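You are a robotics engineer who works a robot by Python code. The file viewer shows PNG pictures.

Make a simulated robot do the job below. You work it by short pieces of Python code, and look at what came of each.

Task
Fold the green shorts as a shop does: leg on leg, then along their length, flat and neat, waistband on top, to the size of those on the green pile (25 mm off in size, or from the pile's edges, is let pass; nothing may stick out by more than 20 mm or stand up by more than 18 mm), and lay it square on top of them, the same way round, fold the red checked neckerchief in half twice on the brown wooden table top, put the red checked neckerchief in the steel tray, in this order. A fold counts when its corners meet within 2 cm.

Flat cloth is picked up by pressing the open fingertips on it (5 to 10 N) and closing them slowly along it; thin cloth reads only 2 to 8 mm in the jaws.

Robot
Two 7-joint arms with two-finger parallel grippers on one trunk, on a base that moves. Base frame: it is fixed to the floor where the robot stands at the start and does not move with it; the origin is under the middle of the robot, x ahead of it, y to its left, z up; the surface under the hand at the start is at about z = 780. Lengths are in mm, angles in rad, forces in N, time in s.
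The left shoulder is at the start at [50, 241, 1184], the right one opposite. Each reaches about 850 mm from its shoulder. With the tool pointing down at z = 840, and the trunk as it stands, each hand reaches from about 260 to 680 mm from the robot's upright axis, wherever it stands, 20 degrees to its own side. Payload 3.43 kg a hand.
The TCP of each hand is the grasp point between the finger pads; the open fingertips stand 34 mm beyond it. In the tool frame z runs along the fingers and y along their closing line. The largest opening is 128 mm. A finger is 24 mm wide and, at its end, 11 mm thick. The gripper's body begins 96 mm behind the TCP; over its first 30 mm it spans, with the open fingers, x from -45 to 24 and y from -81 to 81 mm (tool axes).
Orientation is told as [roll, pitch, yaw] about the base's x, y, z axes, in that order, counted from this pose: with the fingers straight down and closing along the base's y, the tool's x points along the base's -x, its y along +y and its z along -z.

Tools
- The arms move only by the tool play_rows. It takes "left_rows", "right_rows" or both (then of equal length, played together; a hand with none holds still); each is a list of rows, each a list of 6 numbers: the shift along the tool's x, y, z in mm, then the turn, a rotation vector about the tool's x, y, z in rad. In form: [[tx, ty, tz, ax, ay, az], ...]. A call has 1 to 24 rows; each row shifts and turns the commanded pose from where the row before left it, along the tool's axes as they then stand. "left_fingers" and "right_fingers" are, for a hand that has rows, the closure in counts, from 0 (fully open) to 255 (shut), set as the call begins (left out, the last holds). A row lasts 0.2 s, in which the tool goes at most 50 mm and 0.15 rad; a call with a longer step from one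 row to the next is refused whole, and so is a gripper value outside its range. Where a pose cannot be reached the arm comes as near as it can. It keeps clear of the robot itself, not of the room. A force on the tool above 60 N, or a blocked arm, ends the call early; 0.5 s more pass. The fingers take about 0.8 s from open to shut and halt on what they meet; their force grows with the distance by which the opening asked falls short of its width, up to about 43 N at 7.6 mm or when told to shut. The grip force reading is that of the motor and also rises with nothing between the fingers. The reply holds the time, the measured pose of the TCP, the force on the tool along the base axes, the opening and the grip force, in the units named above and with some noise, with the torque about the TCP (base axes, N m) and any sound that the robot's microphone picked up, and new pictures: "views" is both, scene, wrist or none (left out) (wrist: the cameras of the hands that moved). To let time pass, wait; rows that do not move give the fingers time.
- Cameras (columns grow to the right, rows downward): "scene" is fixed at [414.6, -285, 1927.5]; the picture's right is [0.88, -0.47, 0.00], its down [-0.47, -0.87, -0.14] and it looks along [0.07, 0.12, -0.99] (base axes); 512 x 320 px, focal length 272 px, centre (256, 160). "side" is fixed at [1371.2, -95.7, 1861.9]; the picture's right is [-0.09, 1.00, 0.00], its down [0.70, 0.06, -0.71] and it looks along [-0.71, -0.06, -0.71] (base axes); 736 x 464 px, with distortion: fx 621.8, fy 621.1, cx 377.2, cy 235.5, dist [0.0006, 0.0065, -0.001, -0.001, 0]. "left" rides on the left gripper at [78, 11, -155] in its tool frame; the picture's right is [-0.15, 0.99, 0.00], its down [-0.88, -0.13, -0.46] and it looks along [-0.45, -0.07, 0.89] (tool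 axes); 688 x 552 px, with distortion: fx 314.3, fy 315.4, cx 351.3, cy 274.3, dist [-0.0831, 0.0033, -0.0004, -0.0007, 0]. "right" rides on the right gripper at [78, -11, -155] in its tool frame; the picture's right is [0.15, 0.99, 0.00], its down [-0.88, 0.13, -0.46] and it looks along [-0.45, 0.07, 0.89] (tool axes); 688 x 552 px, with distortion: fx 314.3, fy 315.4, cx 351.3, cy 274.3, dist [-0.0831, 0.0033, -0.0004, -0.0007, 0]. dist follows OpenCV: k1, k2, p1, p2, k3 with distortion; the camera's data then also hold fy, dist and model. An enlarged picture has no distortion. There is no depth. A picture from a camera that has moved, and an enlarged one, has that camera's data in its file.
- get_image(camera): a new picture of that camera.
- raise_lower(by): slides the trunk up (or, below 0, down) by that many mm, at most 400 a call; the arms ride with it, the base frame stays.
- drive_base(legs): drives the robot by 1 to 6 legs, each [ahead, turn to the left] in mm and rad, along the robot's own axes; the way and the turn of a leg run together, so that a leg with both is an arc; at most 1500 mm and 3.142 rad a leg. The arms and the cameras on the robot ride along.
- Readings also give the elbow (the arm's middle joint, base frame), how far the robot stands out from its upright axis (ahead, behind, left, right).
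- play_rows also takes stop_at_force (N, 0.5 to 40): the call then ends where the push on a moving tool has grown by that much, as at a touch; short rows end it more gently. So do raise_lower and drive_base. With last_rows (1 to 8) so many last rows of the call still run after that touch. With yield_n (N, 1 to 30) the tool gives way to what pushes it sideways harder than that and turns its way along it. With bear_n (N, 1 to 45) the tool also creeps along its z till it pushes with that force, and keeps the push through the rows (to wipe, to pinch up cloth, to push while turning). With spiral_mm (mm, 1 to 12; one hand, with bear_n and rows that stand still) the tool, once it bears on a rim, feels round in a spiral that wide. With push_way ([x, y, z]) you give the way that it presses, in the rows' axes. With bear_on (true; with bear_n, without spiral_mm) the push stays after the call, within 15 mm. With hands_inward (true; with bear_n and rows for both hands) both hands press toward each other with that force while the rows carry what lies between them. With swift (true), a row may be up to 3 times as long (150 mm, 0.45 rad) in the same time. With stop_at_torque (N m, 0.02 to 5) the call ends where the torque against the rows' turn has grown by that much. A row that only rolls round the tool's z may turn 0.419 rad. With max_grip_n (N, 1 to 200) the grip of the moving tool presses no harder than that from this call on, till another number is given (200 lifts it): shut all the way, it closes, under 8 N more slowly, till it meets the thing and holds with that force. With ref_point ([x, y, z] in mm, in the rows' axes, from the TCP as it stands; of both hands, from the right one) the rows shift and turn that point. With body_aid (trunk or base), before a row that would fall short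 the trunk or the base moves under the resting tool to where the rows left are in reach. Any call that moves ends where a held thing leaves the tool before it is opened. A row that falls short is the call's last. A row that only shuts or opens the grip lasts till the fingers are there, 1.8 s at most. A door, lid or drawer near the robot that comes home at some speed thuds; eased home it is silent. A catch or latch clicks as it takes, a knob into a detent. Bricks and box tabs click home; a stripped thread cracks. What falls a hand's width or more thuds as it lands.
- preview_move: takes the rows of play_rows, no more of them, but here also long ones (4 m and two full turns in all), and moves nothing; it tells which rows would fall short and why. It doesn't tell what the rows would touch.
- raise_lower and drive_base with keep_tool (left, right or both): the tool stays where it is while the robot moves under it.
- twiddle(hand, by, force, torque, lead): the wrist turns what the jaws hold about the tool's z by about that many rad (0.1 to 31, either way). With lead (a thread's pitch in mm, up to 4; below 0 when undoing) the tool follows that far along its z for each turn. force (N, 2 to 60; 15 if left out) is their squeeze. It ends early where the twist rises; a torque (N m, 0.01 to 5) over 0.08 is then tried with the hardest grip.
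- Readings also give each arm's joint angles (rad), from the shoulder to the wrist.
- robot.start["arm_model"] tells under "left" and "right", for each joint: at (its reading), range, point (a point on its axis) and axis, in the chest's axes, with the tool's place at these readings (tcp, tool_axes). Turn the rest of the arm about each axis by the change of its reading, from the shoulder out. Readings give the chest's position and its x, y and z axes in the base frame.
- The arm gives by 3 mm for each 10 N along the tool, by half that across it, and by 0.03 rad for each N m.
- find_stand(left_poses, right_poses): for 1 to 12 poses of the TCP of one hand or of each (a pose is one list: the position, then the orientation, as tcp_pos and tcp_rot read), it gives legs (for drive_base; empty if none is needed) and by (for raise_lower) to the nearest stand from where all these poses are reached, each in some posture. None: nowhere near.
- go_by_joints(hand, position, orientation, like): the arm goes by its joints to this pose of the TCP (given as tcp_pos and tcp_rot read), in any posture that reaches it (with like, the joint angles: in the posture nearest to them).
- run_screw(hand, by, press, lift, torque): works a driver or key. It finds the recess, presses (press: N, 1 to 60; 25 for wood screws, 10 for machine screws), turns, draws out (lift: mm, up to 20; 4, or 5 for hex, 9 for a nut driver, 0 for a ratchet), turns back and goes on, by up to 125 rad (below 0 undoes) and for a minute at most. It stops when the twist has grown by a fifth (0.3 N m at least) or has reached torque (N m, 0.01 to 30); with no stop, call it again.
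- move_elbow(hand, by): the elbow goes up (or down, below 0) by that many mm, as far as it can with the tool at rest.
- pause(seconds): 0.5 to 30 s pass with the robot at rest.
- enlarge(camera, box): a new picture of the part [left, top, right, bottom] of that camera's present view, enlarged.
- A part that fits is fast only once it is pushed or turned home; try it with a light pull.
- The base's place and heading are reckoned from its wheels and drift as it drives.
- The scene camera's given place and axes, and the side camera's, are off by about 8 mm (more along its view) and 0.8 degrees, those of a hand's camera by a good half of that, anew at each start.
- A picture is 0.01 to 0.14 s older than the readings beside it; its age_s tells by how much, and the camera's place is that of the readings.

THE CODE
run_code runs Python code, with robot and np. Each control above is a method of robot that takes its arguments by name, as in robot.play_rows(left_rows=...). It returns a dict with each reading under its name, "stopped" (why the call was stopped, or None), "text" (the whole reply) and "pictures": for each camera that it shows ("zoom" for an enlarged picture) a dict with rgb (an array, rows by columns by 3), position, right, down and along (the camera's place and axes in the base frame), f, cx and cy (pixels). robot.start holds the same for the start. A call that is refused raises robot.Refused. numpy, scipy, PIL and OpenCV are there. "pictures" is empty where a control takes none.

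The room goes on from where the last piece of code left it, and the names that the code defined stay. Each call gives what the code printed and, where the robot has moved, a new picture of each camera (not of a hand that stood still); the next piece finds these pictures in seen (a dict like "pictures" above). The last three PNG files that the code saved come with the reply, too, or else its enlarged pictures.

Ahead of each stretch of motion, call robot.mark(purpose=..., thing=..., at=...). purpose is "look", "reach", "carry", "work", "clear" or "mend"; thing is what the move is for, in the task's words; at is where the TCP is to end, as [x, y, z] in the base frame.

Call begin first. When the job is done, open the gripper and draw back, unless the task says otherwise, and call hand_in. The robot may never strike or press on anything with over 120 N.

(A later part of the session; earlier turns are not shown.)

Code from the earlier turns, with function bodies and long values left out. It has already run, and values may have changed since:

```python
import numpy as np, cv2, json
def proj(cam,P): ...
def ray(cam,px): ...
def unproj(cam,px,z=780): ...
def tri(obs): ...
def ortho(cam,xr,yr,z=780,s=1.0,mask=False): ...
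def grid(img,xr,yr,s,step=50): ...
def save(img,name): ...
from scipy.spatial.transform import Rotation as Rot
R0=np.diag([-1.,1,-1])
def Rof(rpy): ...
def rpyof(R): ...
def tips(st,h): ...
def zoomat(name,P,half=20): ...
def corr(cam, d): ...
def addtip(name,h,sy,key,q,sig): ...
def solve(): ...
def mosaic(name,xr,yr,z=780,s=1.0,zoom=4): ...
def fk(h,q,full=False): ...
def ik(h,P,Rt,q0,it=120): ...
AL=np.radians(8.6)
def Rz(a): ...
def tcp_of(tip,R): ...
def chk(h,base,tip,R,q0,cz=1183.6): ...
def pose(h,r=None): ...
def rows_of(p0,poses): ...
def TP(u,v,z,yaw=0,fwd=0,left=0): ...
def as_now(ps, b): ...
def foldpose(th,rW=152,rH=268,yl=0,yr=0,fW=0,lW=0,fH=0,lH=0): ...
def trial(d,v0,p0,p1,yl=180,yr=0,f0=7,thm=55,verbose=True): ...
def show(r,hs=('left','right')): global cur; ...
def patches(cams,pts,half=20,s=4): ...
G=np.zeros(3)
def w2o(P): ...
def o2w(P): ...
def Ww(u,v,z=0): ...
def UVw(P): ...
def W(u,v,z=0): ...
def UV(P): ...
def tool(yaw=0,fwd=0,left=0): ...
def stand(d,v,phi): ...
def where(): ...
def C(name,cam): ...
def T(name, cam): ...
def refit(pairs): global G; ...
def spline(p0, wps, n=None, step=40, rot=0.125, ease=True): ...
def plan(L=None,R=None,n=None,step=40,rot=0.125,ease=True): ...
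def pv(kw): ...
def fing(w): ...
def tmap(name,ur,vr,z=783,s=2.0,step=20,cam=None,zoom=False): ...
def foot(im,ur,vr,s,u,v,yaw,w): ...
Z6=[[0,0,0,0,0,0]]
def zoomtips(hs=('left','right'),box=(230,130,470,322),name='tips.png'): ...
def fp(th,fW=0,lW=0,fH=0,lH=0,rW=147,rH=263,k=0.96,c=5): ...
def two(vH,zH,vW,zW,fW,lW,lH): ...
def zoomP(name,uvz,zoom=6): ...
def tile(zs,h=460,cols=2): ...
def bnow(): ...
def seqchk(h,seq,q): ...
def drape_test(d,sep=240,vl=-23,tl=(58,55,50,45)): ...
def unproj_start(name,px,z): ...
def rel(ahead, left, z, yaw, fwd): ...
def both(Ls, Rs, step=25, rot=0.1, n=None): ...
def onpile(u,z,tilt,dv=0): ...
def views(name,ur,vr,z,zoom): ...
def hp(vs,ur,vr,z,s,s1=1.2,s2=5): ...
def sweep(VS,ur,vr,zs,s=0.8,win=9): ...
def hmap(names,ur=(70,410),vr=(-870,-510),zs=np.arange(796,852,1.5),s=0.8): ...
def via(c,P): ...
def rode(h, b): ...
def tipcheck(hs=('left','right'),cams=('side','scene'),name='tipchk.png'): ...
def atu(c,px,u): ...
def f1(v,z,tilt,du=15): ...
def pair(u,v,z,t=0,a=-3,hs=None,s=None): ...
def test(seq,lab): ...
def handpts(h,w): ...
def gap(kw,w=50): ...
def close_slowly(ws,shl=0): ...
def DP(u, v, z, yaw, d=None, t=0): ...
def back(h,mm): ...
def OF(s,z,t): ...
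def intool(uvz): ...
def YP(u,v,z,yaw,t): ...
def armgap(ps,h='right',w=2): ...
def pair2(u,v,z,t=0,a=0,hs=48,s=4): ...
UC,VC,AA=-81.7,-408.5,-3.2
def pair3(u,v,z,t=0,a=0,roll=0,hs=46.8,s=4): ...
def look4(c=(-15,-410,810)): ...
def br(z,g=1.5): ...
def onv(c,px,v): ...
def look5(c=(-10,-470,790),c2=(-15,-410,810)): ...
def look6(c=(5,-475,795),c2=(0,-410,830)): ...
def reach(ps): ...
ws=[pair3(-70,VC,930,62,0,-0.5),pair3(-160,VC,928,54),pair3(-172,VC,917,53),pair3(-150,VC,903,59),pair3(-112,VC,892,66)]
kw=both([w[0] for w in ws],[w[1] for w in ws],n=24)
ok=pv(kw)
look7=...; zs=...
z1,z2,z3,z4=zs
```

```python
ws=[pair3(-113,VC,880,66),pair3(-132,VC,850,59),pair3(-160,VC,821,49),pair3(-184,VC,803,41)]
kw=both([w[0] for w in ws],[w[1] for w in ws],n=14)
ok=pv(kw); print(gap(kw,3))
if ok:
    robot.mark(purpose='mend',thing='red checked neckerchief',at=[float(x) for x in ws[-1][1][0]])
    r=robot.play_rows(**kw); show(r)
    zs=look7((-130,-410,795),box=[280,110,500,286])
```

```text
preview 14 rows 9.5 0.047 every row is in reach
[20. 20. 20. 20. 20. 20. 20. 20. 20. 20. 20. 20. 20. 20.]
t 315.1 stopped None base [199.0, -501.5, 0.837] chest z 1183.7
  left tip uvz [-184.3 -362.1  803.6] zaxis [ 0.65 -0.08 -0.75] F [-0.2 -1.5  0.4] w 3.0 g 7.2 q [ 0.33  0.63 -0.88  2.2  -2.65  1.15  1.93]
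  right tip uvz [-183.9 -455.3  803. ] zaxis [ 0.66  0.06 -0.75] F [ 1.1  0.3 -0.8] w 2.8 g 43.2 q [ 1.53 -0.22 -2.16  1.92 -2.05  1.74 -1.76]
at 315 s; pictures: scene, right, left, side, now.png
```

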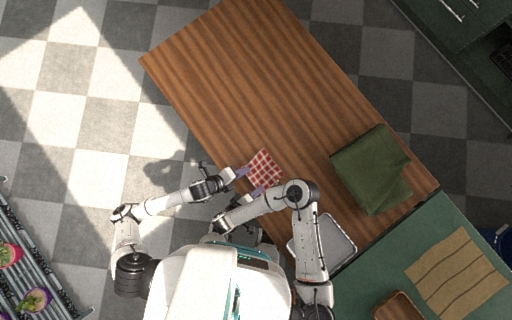

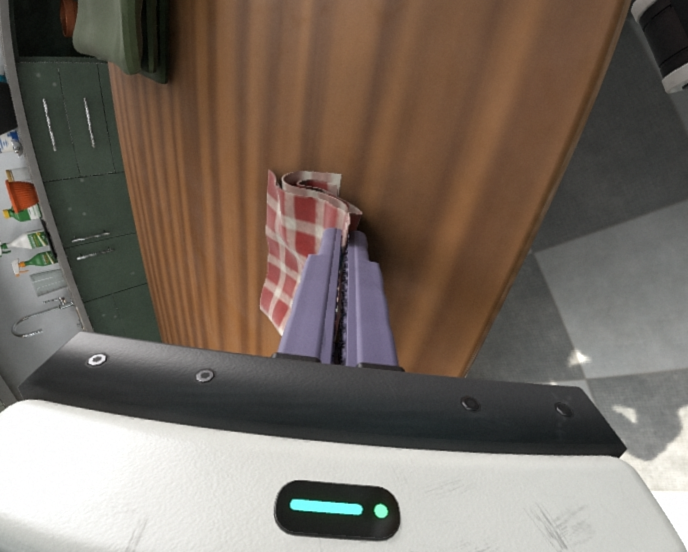

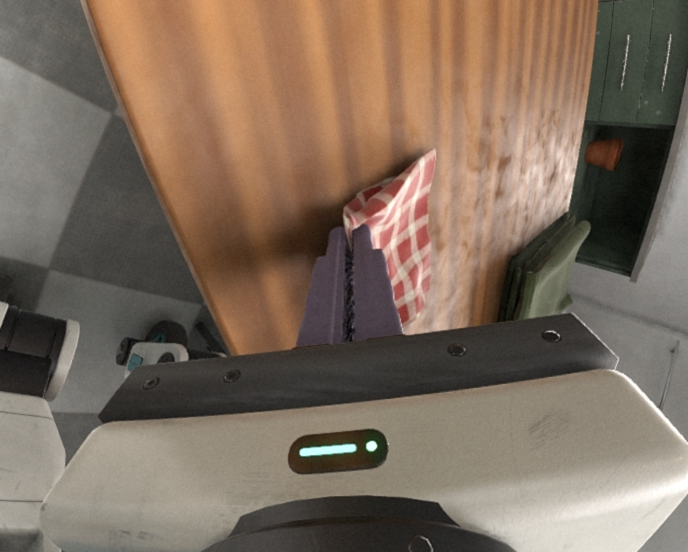

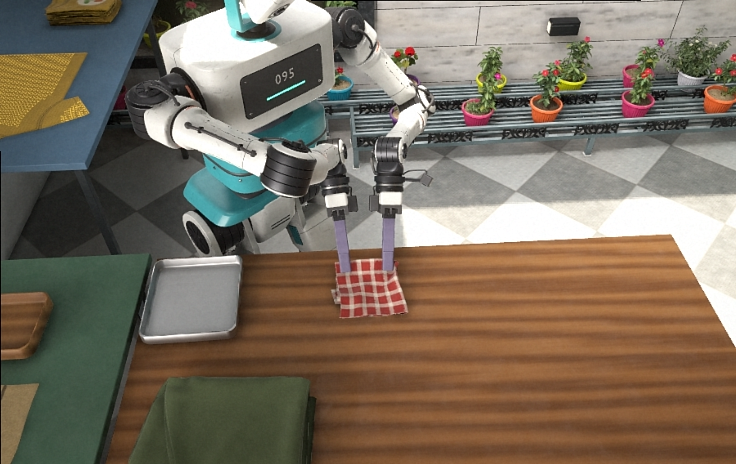

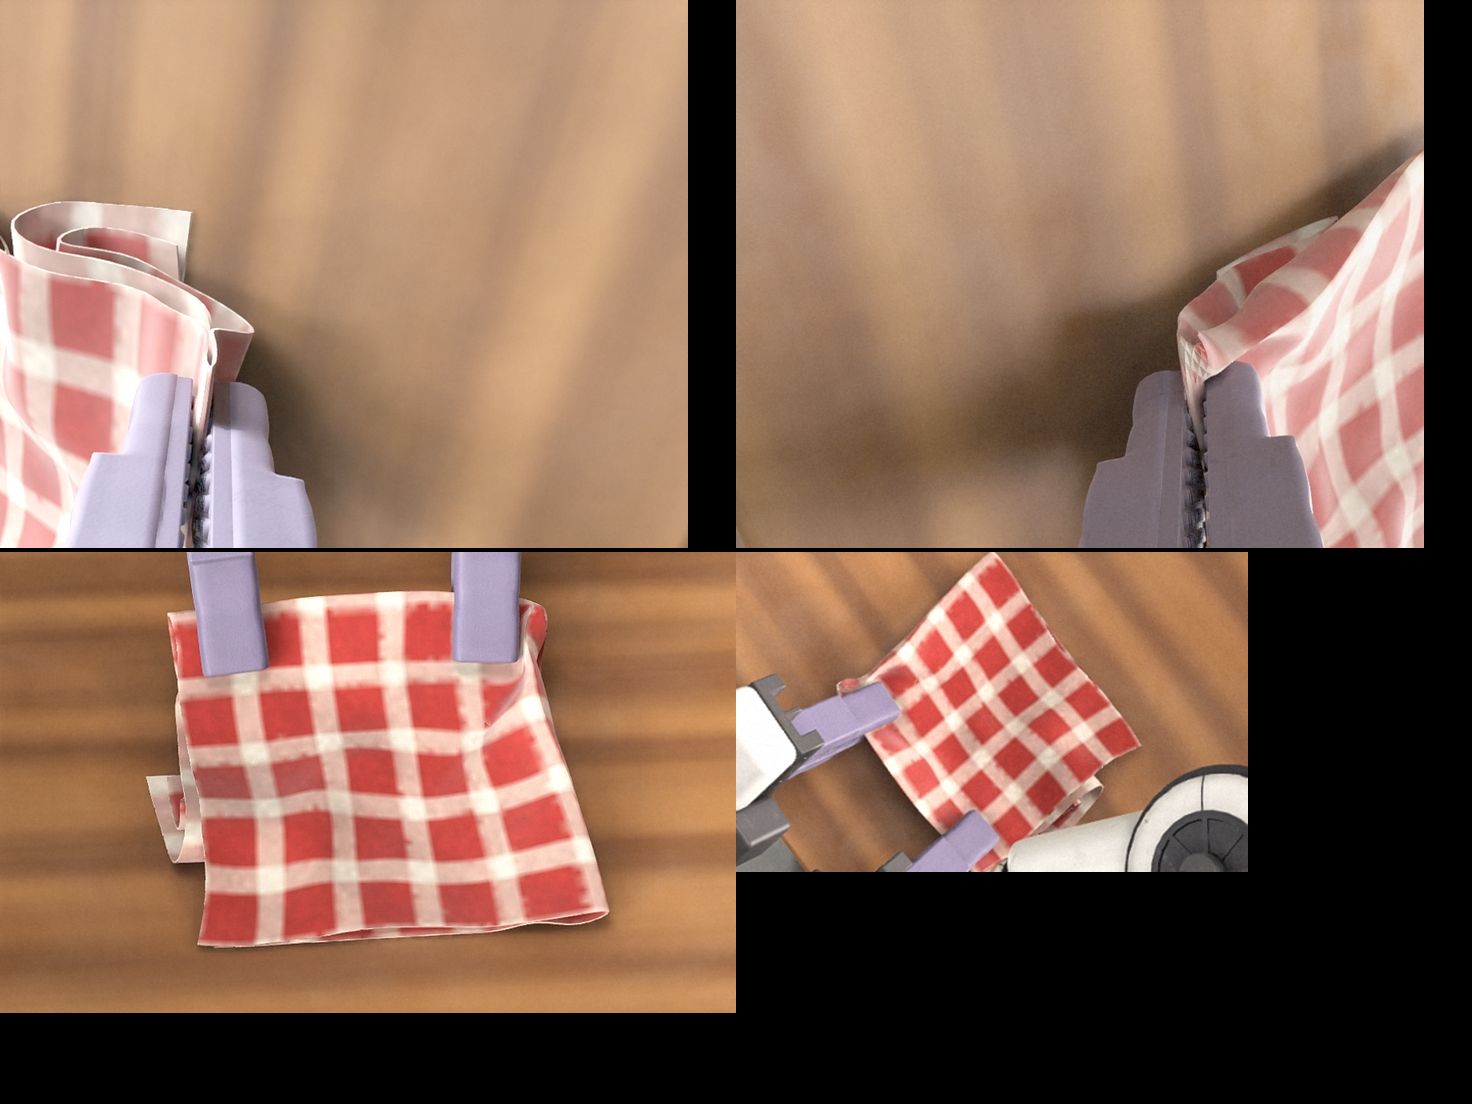

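```python
ws=[pair3(-145,VC,802,41)]
kw=both([w[0] for w in ws],[w[1] for w in ws],n=7)
ok=pv(kw)
if ok:
    robot.mark(purpose='mend',thing='red checked neckerchief',at=[float(x) for x in pair3(-105,VC,800,36)[1][0]])
    r=robot.play_rows(**kw); show(r)
    zs=look7((-100,-410,795),box=[230,110,450,286])
```

```text
preview 7 rows 7.0 0.002 every row is in reach
t 316.8 stopped None base [199.0, -501.5, 0.837] chest z 1183.7
  left tip uvz [-144.7 -362.1  802.4] zaxis [ 0.65 -0.08 -0.75] F [-2.5 -1.3 -0.1] w 3.0 g 7.4 q [ 0.41  0.52 -0.89  2.07 -2.64  1.17  1.9 ]
  right tip uvz [-144.5 -455.3  802. ] zaxis [ 0.66  0.06 -0.75] F [ 0.3 -0.5 -0.7] w 2.8 g 43.3 q [ 1.58 -0.12 -2.2   1.94 -2.08  1.67 -1.83]
at 317 s; pictures: scene, right, left, side, now.png
```

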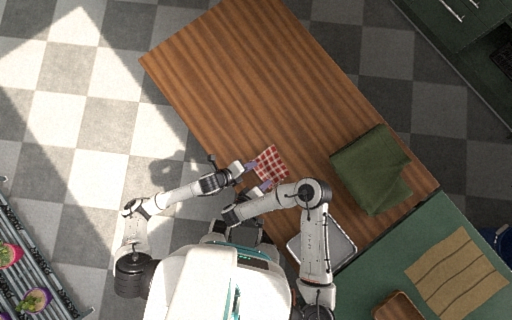

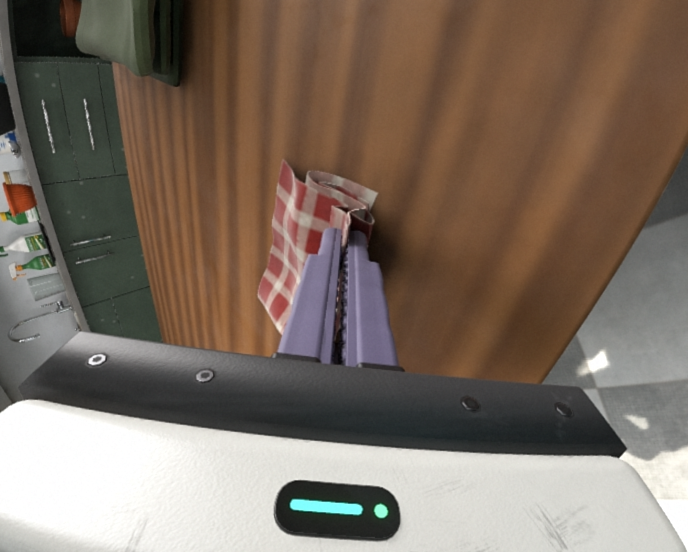

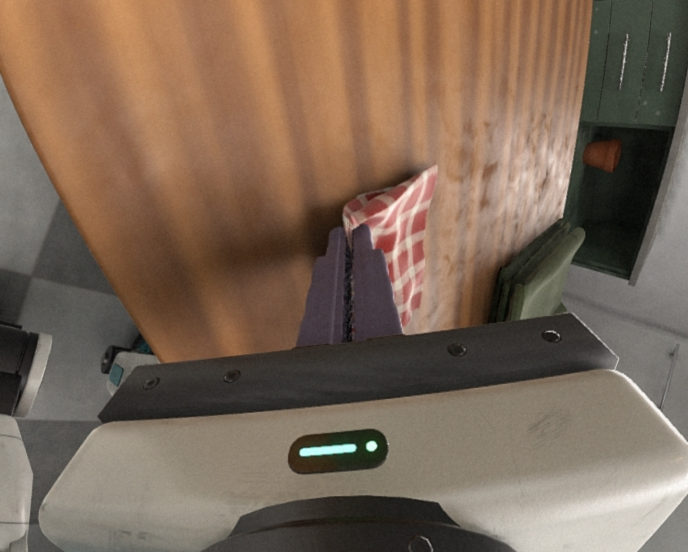

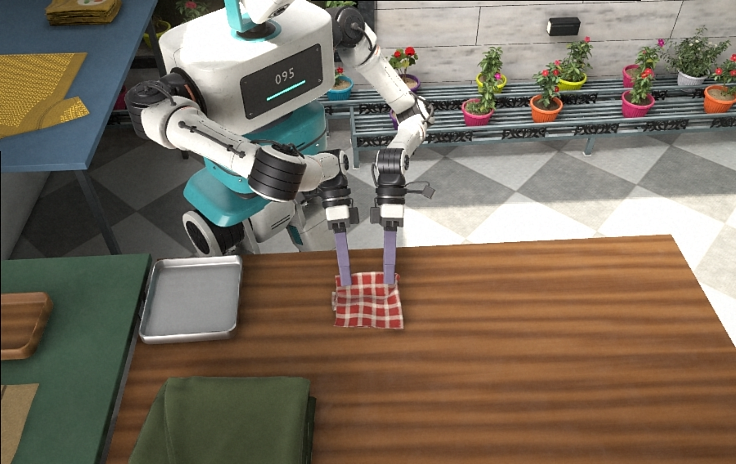

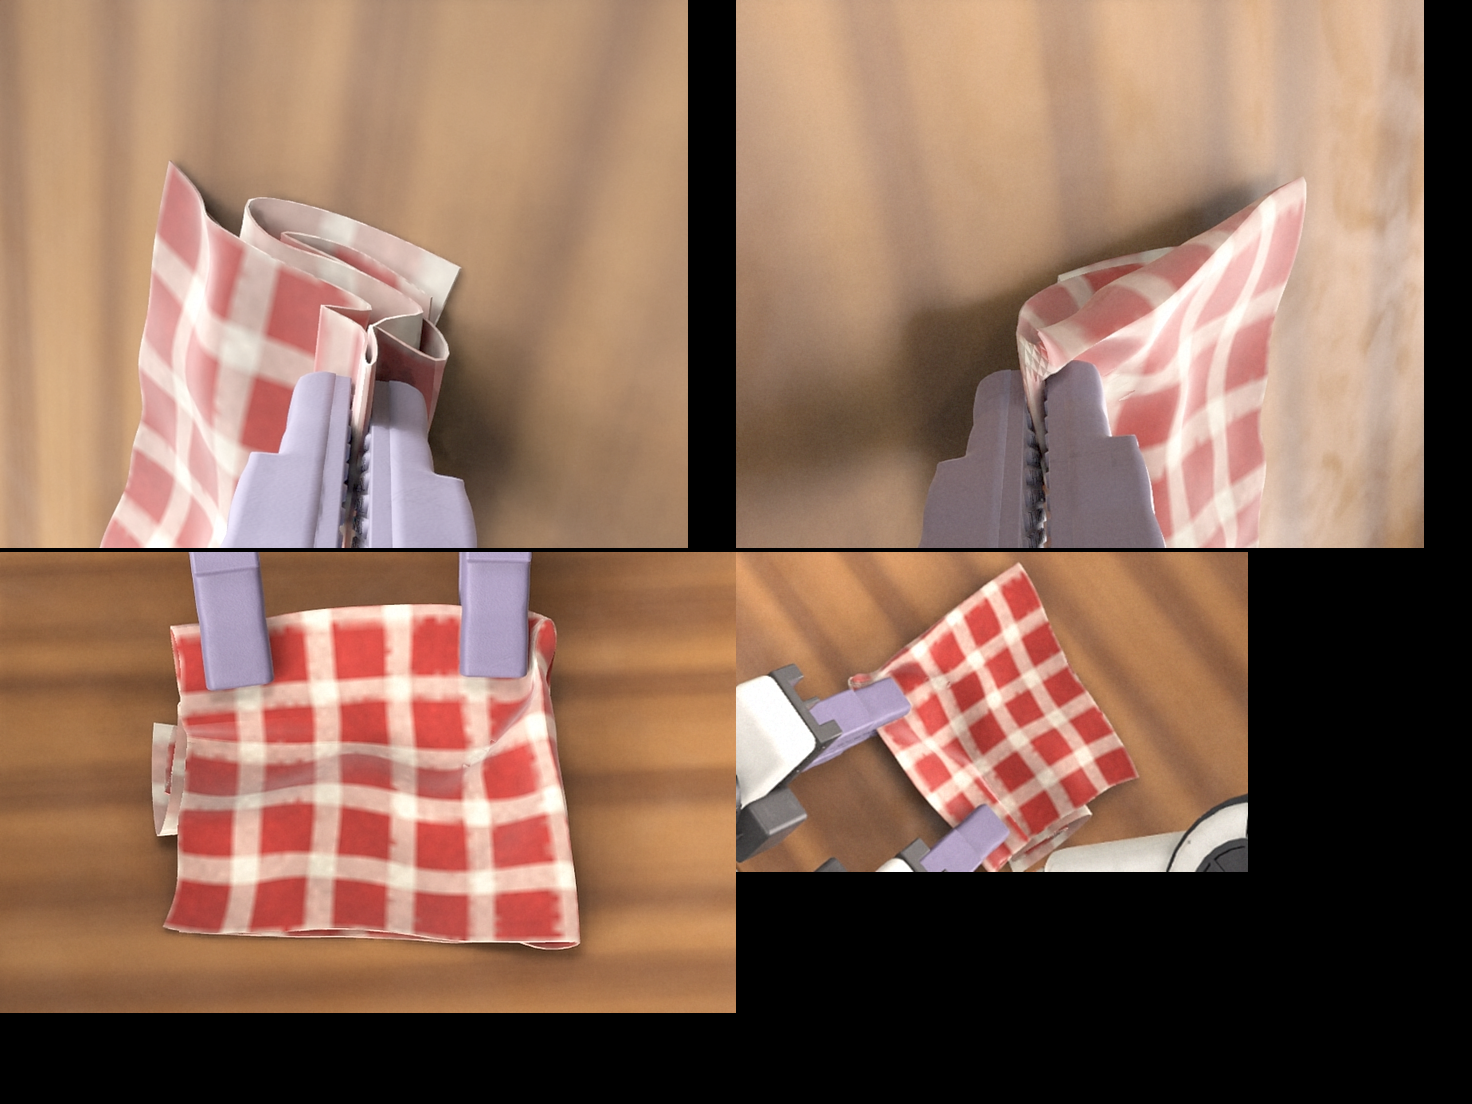

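```python
z1,z2,z3,z4=zs
print('FR',tri([(z1,(170,163)),(z3,(164,376))]).round(1), 'heel',tri([(z1,(250,200)),(z3,(158,283))]).round(1),'NL',unproj(z1,(461,267),781).round(1))
print('Mf',tri([(z2,(1303-736,180)),(z3,(578,391))]).round(1),'Mn',unproj(z2,(1060-736,276),783).round(1),'heelM',unproj(z2,(1175-736,248),786).round(1))
```

```text
FR [ -50.9 -486.9  780.3] heel [ -88.6 -488.1  786.2] NL [-147.8 -488.3  781. ]
Mf [ -28.3 -342.7  789.2] Mn [-117.  -343.3  783. ] heelM [ -79.5 -347.7  786. ]
at 317 s; pictures: none, as the robot has not moved
```

```python
def HP(h,u,v,z,t=0,a=0,s=3):
    sg=1 if h=='left' else -1
    B=Rz(AL+G[2]+np.radians(a))@Rot.from_euler('y',-np.radians(t)).as_matrix()
    R=B@Rot.from_euler('x',-sg*np.radians(s)).as_matrix()@Rz(np.radians(-90*sg))@R0
    return tcp_of(W(u,v,z),R),R
Ls=[back('left',32),HP('left',-135,-360,855,26),HP('left',-75,-358,848,12),HP('left',-42,-357,825,7)]
Rs=[back('right',32),HP('right',-140,-458,855,26),HP('right',-88,-463,848,12),HP('right',-60,-466,825,7)]
kw=both(Ls,Rs,n=14)
ok=pv(kw); print(gap(kw,14))
if ok:
    robot.mark(purpose='mend',thing='red checked neckerchief',at=[float(x) for x in Rs[-1][0]])
    r=robot.play_rows(left_rows=Z6,right_rows=Z6,left_fingers=fing(14),right_fingers=fing(14)); show(r)
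    kw=both(Ls,Rs,n=14)
    r=robot.play_rows(**kw); show(r)
    zs=look7((-90,-410,790),zm=5.5,box=[220,110,520,350])
```

```text
preview 14 rows 18.9 0.088 every row is in reach
[22. 23. 24. 23. 21. 20. 21. 23. 25. 27. 28. 29. 30. 31.]
t 317.7 stopped None base [199.0, -501.5, 0.837] chest z 1183.6
  left tip uvz [-144.8 -361.9  802.4] zaxis [ 0.65 -0.08 -0.75] F [-2.8 -0.6  0. ] w 14.0 g 0.0 q [ 0.41  0.52 -0.89  2.07 -2.64  1.17  1.9 ]
  right tip uvz [-144.6 -455.3  802. ] zaxis [ 0.66  0.05 -0.75] F [ 0.  -1.1 -1.8] w 14.0 g 0.2 q [ 1.57 -0.13 -2.19  1.93 -2.08  1.67 -1.83]
t 321.0 stopped None base [199.0, -501.5, 0.837] chest z 1183.7
  left tip uvz [ -42.8 -356.9  824.7] zaxis [ 0.12 -0.05 -0.99] F [ 0.1 -1.4  0.8] w 14.0 g 0.0 q [ 1.03 -0.09 -0.96  1.09 -2.35  1.68  1.77]
  right tip uvz [ -60.1 -466.1  824.3] zaxis [ 0.12  0.05 -0.99] F [ 0.8 -0.8  0.9] w 14.0 g 0.1 q [ 1.64  0.56 -1.95  1.89 -1.76  1.23 -2.64]
at 321 s; pictures: scene, right, left, side, now.png
```

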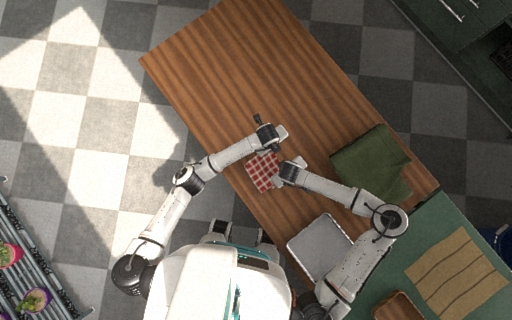

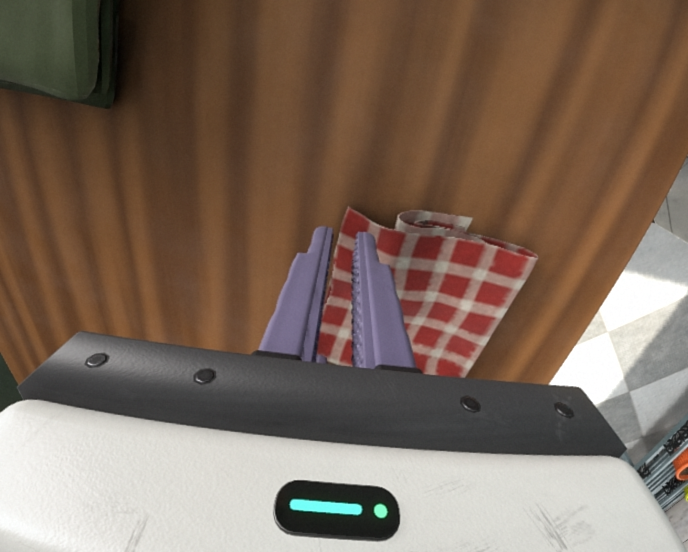

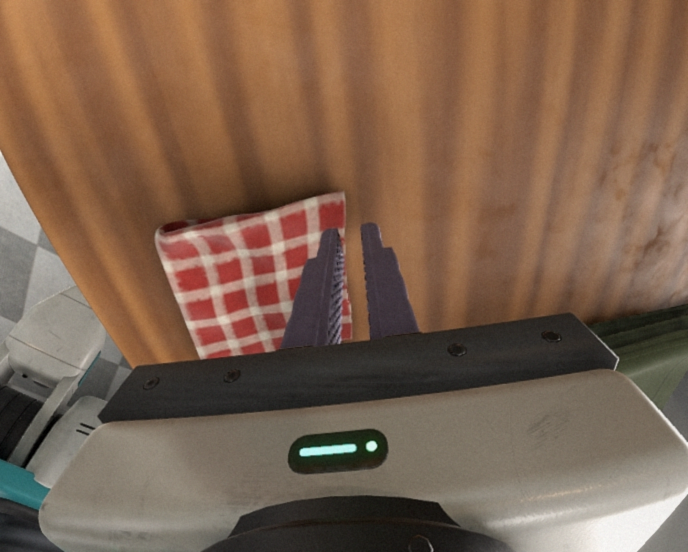

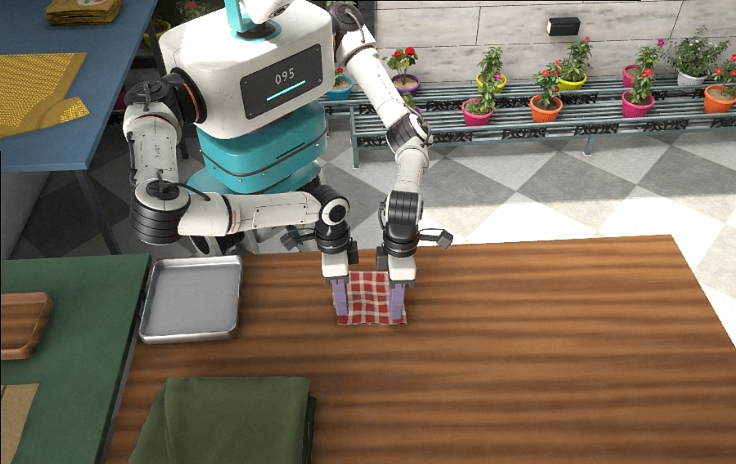

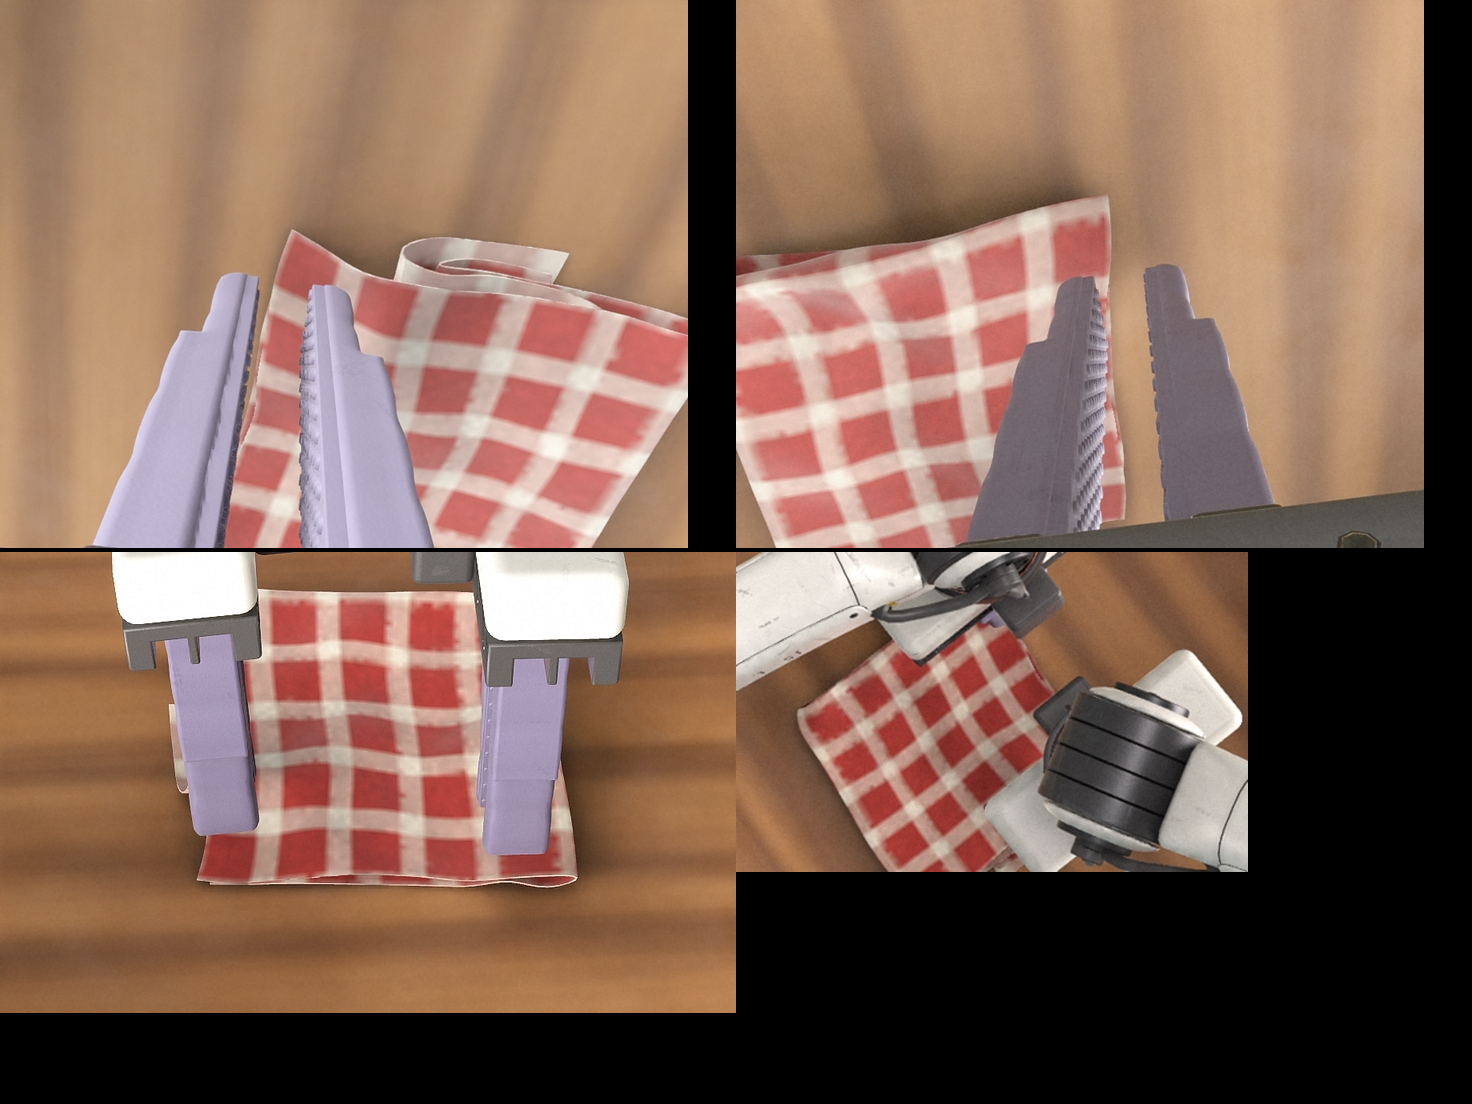

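```python
z1,z2,z3,z4=zs
print('FR',tri([(z1,(292,230)),(z3,(197,329))]).round(1),'FL',unproj(z3,(209,332),780).round(1),'heel',unproj(z1,(400,252),786).round(1),'NL',unproj(z1,(569,252),781).round(1))
print('Mf',tri([(z2,(1107-736,197)),(z3,(577,327))]).round(1))
print('ridge R',unproj(T('right',seen['right']),(537,257),790).round(1),'ridge M',unproj(T('left',seen['left']),(157,238),792).round(1))
zl=T('left',robot.enlarge(camera='left',box=[140,170,360,346])['pictures']['zoom'])
save(br(zl)['rgb'],'l.png')
for t in (4,6,8,10): print(t,[reach([HP('left',u,-358,782,t),HP('right',u,-466,782,t)]) for u in (0,15,30)])
```

```text
FR [ -54.6 -479.3  782.1] FL [ -53.5 -476.2  780. ] heel [ -91.6 -478.5  786. ] NL [-145.2 -487.5  781. ]
Mf [ -39.9 -333.4  789.4]
ridge R [-197.2 -471.6  790. ] ridge M [-182.  -339.1  792. ]
4 [["left hand would fall short: row 1 (row 1: the arm would meet the robot's body; short by 10.0 mm and 0.0 rad; the last pose is in reach with the trunk ", 'ok'], ["left hand would fall short: row 1 (row 1: the arm would meet the robot's body; short by 24.0 mm and 0.017 rad; no clear posture reaches the last pose ", 'ok'], ["left hand would fall short: row 1 (row 1: the arm would meet the robot's body; short by 39.0 mm and 0.017 rad; no clear posture reaches the last pose ", 'ok']]
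6 [['ok', 'ok'], ["left hand would fall short: row 1 (row 1: the arm would meet the robot's body; short by 18.0 mm and 0.0 rad; the last pose is in reach with the trunk ", 'ok'], ["left hand would fall short: row 1 (row 1: the arm would meet the robot's body; short by 32.0 mm and 0.0 rad; no clear posture reaches the last pose fr", 'ok']]
8 [['ok', 'ok'], ['ok', 'ok'], ["left hand would fall short: row 1 (row 1: the arm would meet the robot's body; short by 26.0 mm and 0.0 rad; the last pose is in reach with the trunk ", 'ok']]
10 [['ok', 'ok'], ['ok', 'ok'], ["left hand would fall short: row 1 (row 1: the arm would meet the robot's body; short by 19.0 mm and 0.017 rad; the last pose is in reach with the trun", 'ok']]
at 321 s; pictures: scene, side, l.png
```

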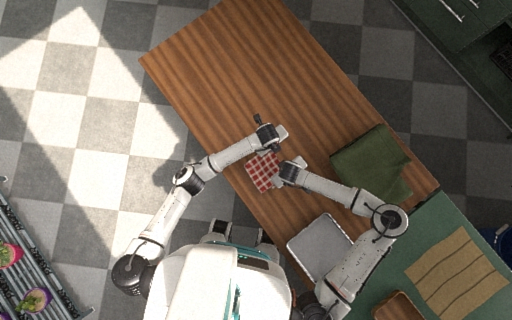

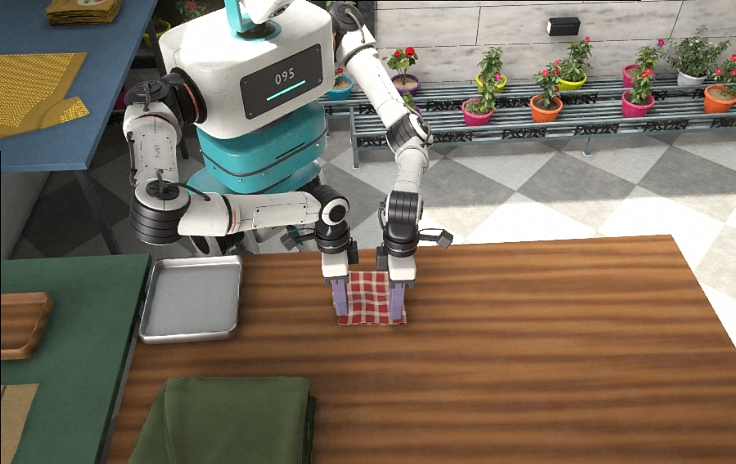

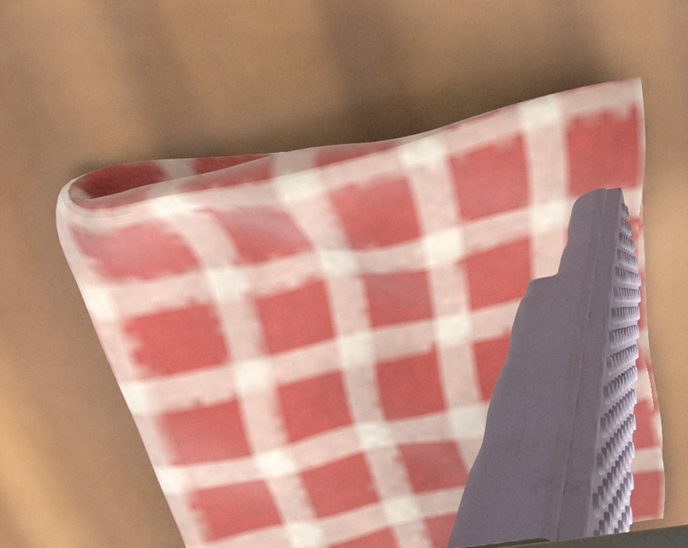

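```python
Ls=[HP('left',-51,-353,784.5,8)]; Rs=[HP('right',-62,-463,784.5,8)]
kw=both(Ls,Rs,n=5); ok=pv(kw); print(gap(kw,5))
print(reach([HP('left',16,-353,782,9),HP('right',19,-463,782,8)]))
if ok:
    robot.mark(purpose='mend',thing='red checked neckerchief',at=[float(x) for x in HP('right',19,-463,782,8)[0]])
    r=robot.play_rows(**kw,left_fingers=fing(2),right_fingers=fing(2)); show(r)
    r=robot.play_rows(left_rows=Z6*3,right_rows=Z6*3,bear_n=6); show(r)
```

```text
preview 5 rows 10.3 0.006 every row is in reach
[31. 31. 31. 32. 32.]
['ok', 'ok']
t 322.3 stopped None base [199.0, -501.5, 0.837] chest z 1183.7
  left tip uvz [ -50.1 -352.5  784.4] zaxis [ 0.14 -0.06 -0.99] F [-2.7 -1.4  3.7] w 0.0 g 33.2 q [ 0.96 -0.05 -0.99  1.11 -2.37  1.59  1.76]
  right tip uvz [ -62.2 -462.9  784.5] zaxis [ 0.14  0.05 -0.99] F [ 0.2 -1.2  1.2] w 0.0 g 33.1 q [ 1.56  0.51 -2.    1.84 -1.86  1.19 -2.58]
t 323.1 stopped None base [199.0, -501.5, 0.837] chest z 1183.7
  left tip uvz [ -50.1 -352.5  783.8] zaxis [ 0.14 -0.06 -0.99] F [-2.3 -1.8  4.7] w 0.0 g 33.0 q [ 0.96 -0.05 -0.99  1.11 -2.37  1.59  1.76]
  right tip uvz [ -62.4 -462.7  782.9] zaxis [ 0.14  0.05 -0.99] F [-0.2 -1.   3.5] w 0.0 g 33.3 q [ 1.56  0.51 -2.    1.84 -1.87  1.19 -2.58]
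at 323 s; pictures: scene, right, left, side
```

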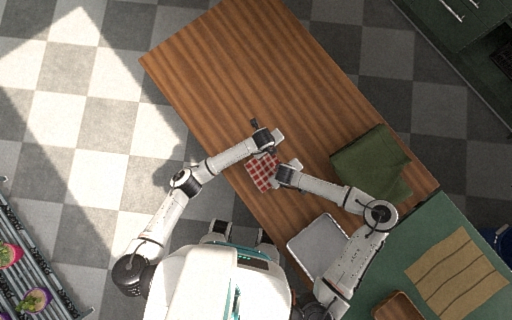

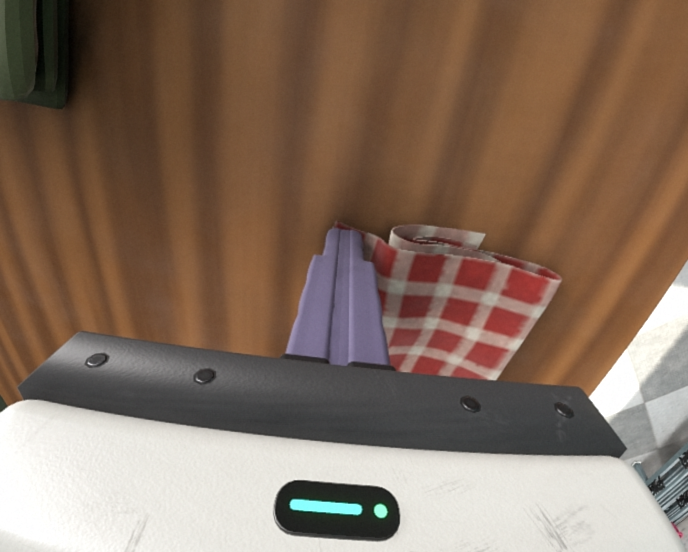

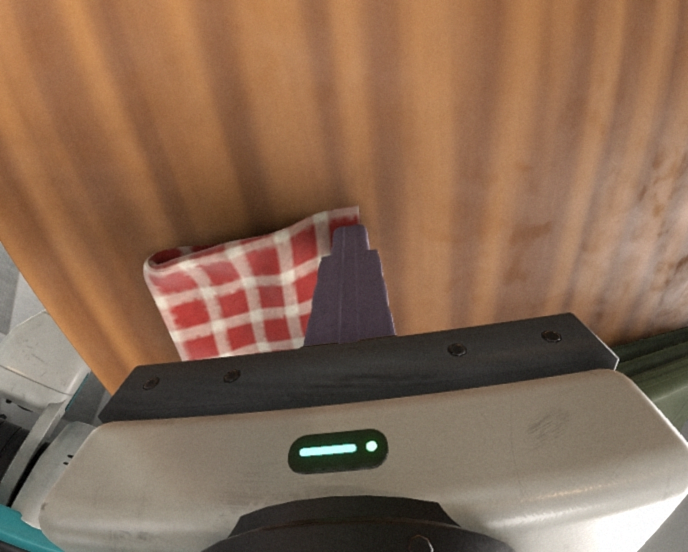

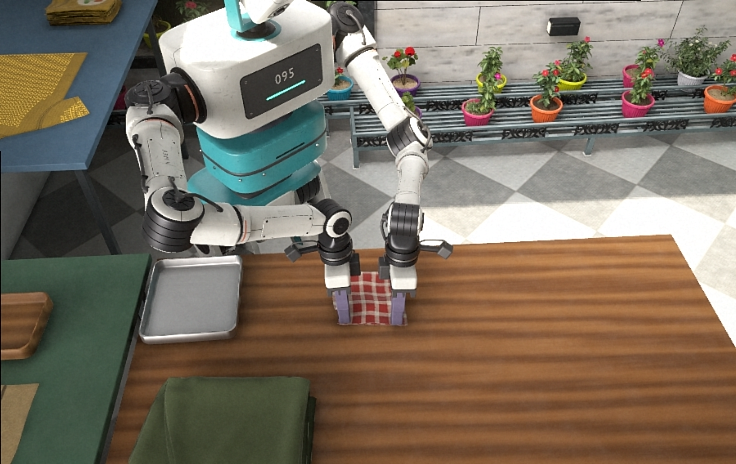

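```python
def tz(h): P,R=pose(h); return UV(P+34*R[:,2])
Ls=[HP('left',16,-353,tz('left')[2],9)]; Rs=[HP('right',19,-463,tz('right')[2],8)]
kw=both(Ls,Rs,n=12); ok=pv(kw)
if ok:
    r=robot.play_rows(**kw,bear_n=6); show(r)
    zs=look7((-50,-410,790),zm=5,box=[300,150,600,390])
```

```text
preview 12 rows 8.4 0.002 every row is in reach
t 325.9 stopped None base [199.0, -501.5, 0.839] chest z 1183.7
  left tip uvz [  15.6 -353.5  784.2] zaxis [ 0.15 -0.06 -0.99] F [-2.2 -0.7  3.3] w 0.0 g 33.1 q [ 1.14 -0.31 -0.97  0.53 -2.34  1.39  1.57]
  right tip uvz [  19.3 -463.   782.9] zaxis [ 0.14  0.05 -0.99] F [-2.2 -0.5  4. ] w 0.0 g 33.1 q [ 1.56  0.59 -1.98  1.64 -1.78  1.13 -2.87]
at 326 s; pictures: scene, right, left, side, now.png
```

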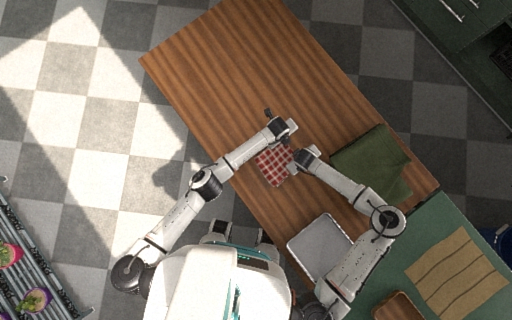

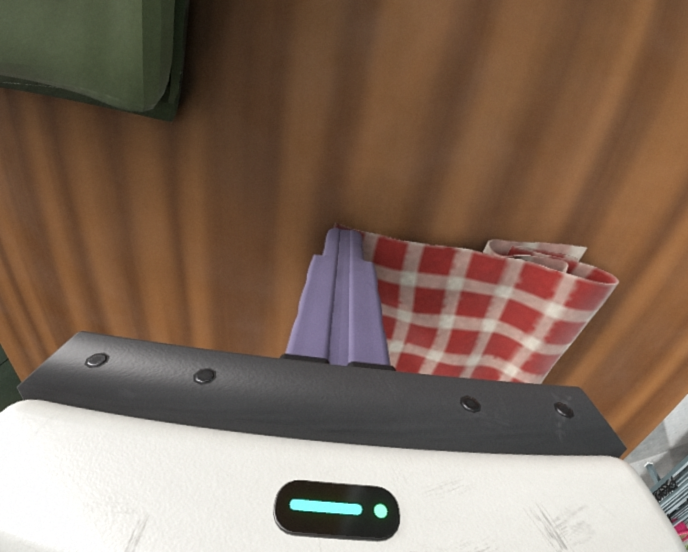

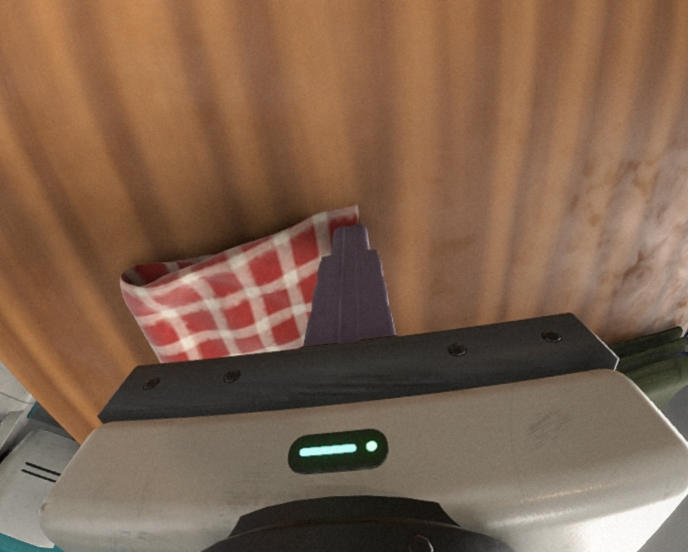

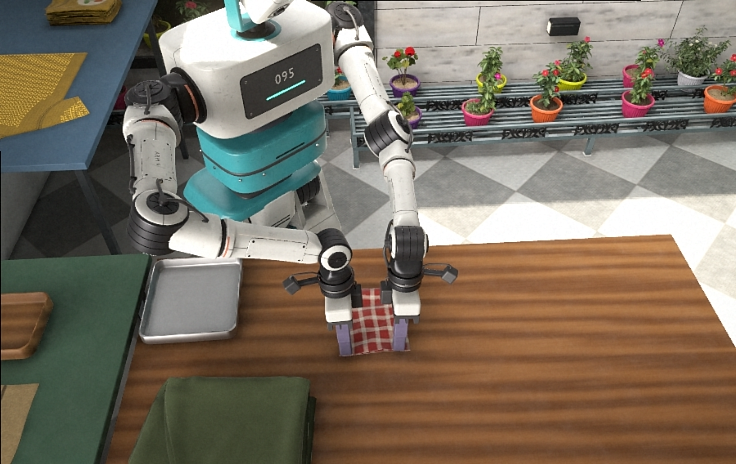

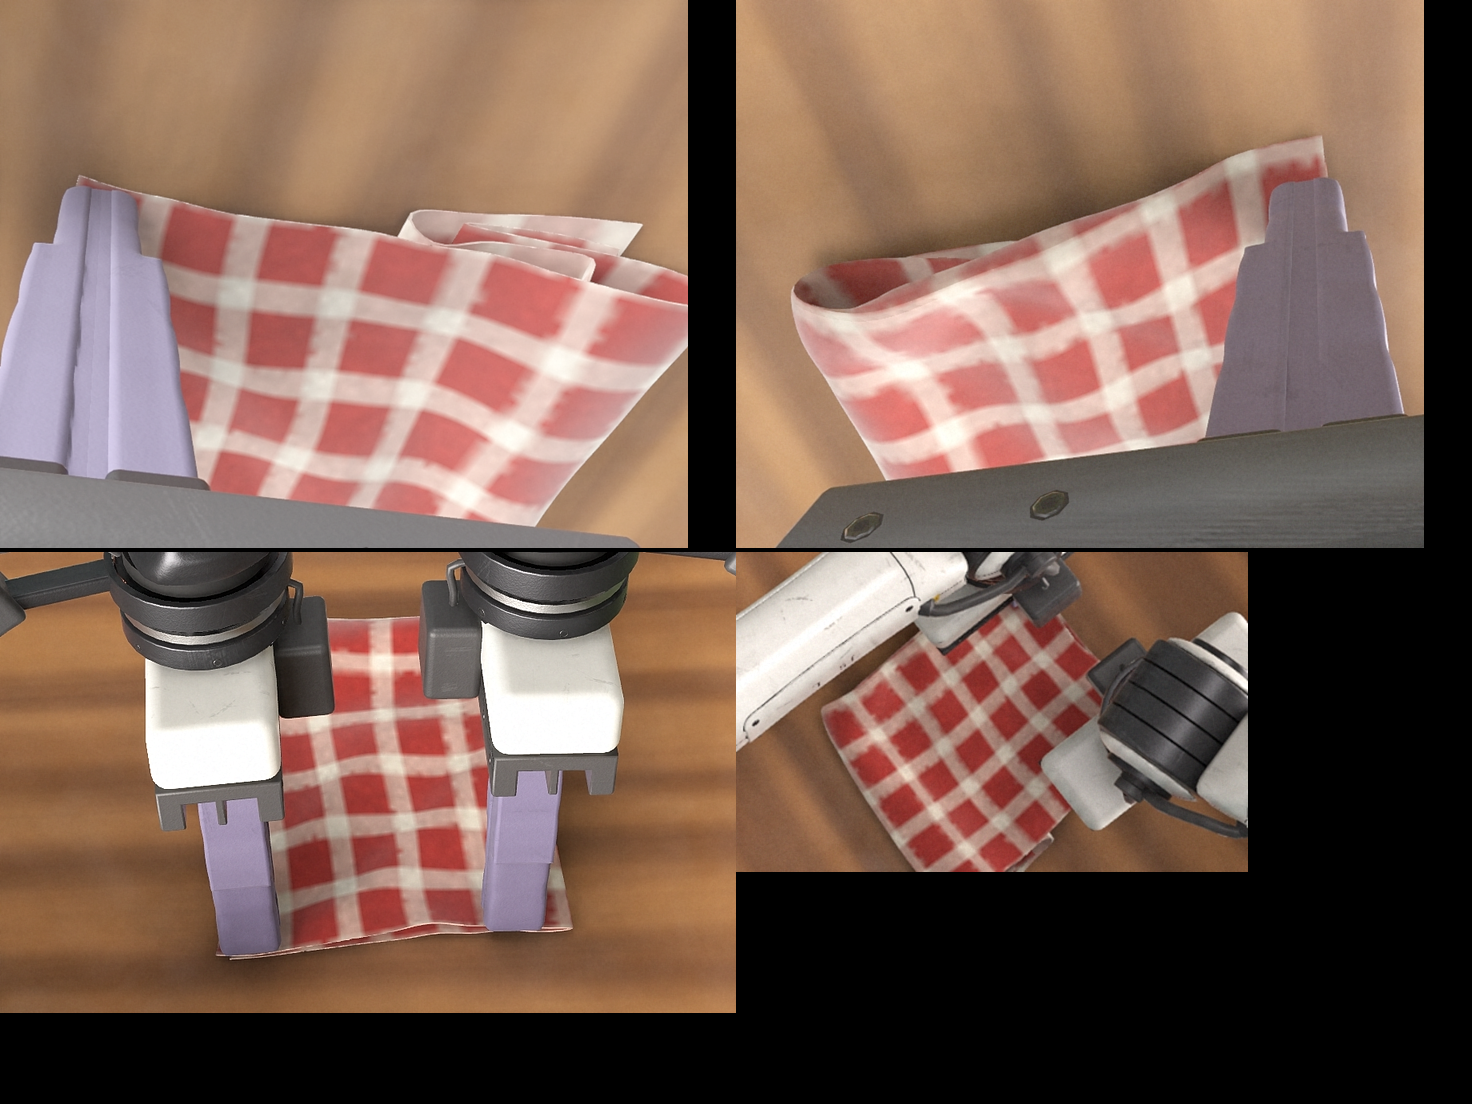

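```python
z1,z2,z3,z4=zs
print('FR',unproj(z1,(79,176),781).round(1),unproj(z3,(217,403),781).round(1),'FL',unproj(z3,(230,407),780).round(1),'heel',unproj(z1,(408,222),786).round(1),'NL',unproj(z1,(642,223),781).round(1))
print('Mf',unproj(z2,(1322-736,137),782).round(1),unproj(z3,(572,377),782).round(1),'N seen to',unproj(z2,(1015-736,242),788).round(1))
print('mid edge',unproj(z3,(400,378),781).round(1),unproj(z3,(400,373),784).round(1))
for u in(-10,-15,-20,-25): print(u,[reach([HP('left',u,-353,782,t),HP('right',u,-463,782,t)])[0][:20] for t in (0,1,2,3)])
```

```text
FR [  27.1 -475.9  781. ] [  25.9 -478.1  781. ] FL [  27.5 -472.8  780. ] heel [ -64.9 -483.   786. ] NL [-124.3 -493.3  781. ]
Mf [  23.9 -331.5  782. ] [  23.1 -331.6  782. ] N seen to [ -70.7 -342.3  788. ]
mid edge [  18.4 -402.4  781. ] [  18.  -402.4  784. ]
-10 ['left hand would fall', 'left hand would fall', 'ok', 'ok']
-15 ['left hand would fall', 'ok', 'ok', 'ok']
-20 ['ok', 'ok', 'ok', 'ok']
-25 ['ok', 'ok', 'ok', 'ok']
at 326 s; pictures: scene, side
```

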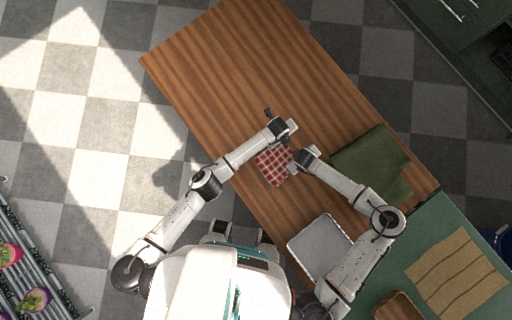

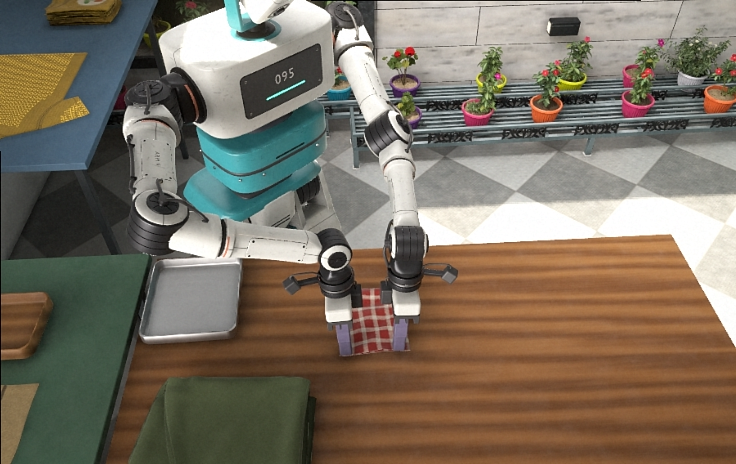

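```python
Ls=[HP('left',13,-353,797,8),HP('left',-19,-351,803,1)]; Rs=[HP('right',16,-463,797,7),HP('right',-16,-460,803,0)]
kw=both(Ls,Rs,n=6); ok=pv(kw); print(gap(kw,56))
if ok:
    robot.mark(purpose='reach',thing='red checked neckerchief',at=[float(x) for x in HP('right',-16,-460,782,0)[0]])
    k1={k:v[:2] for k,v in kw.items()}; k2={k:v[2:] for k,v in kw.items()}
    r=robot.play_rows(**both([Ls[0]],[Rs[0]],n=2)); show(r)
    r=robot.play_rows(**both([Ls[1]],[Rs[1]],n=4),left_fingers=fing(56),right_fingers=fing(56)); show(r)
    zs=look7((-30,-410,790),zm=5,box=[240,150,540,390])
```

```text
preview 6 rows 9.5 0.037 every row is in reach
[32. 32. 32. 32. 31. 31.]
t 326.7 stopped None base [199.0, -501.5, 0.837] chest z 1183.6
  left tip uvz [  13.2 -353.2  795.9] zaxis [ 0.14 -0.06 -0.99] F [-1.2 -0.3  1.3] w 0.0 g 33.3 q [ 1.15 -0.3  -0.96  0.56 -2.33  1.43  1.59]
  right tip uvz [  16.5 -463.5  795.4] zaxis [ 0.12  0.04 -0.99] F [ 0.5 -0.8 -0.8] w 0.0 g 33.1 q [ 1.58  0.59 -1.97  1.65 -1.74  1.16 -2.88]
t 328.0 stopped None base [199.0, -501.5, 0.837] chest z 1183.6
  left tip uvz [ -18.8 -350.5  803.4] zaxis [ 0.02 -0.05 -1.  ] F [-1.8 -0.6  1. ] w 55.6 g 0.0 q [ 1.18 -0.3  -0.98  0.57 -2.32  1.57  1.6 ]
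  right tip uvz [ -15.8 -460.1  802.8] zaxis [ 0.    0.05 -1.  ] F [ 1.3  0.  -0.2] w 56.2 g 0.1 q [ 1.57  0.6  -1.92  1.66 -1.62  1.17 -2.94]
at 328 s; pictures: scene, right, left, side, now.png
```

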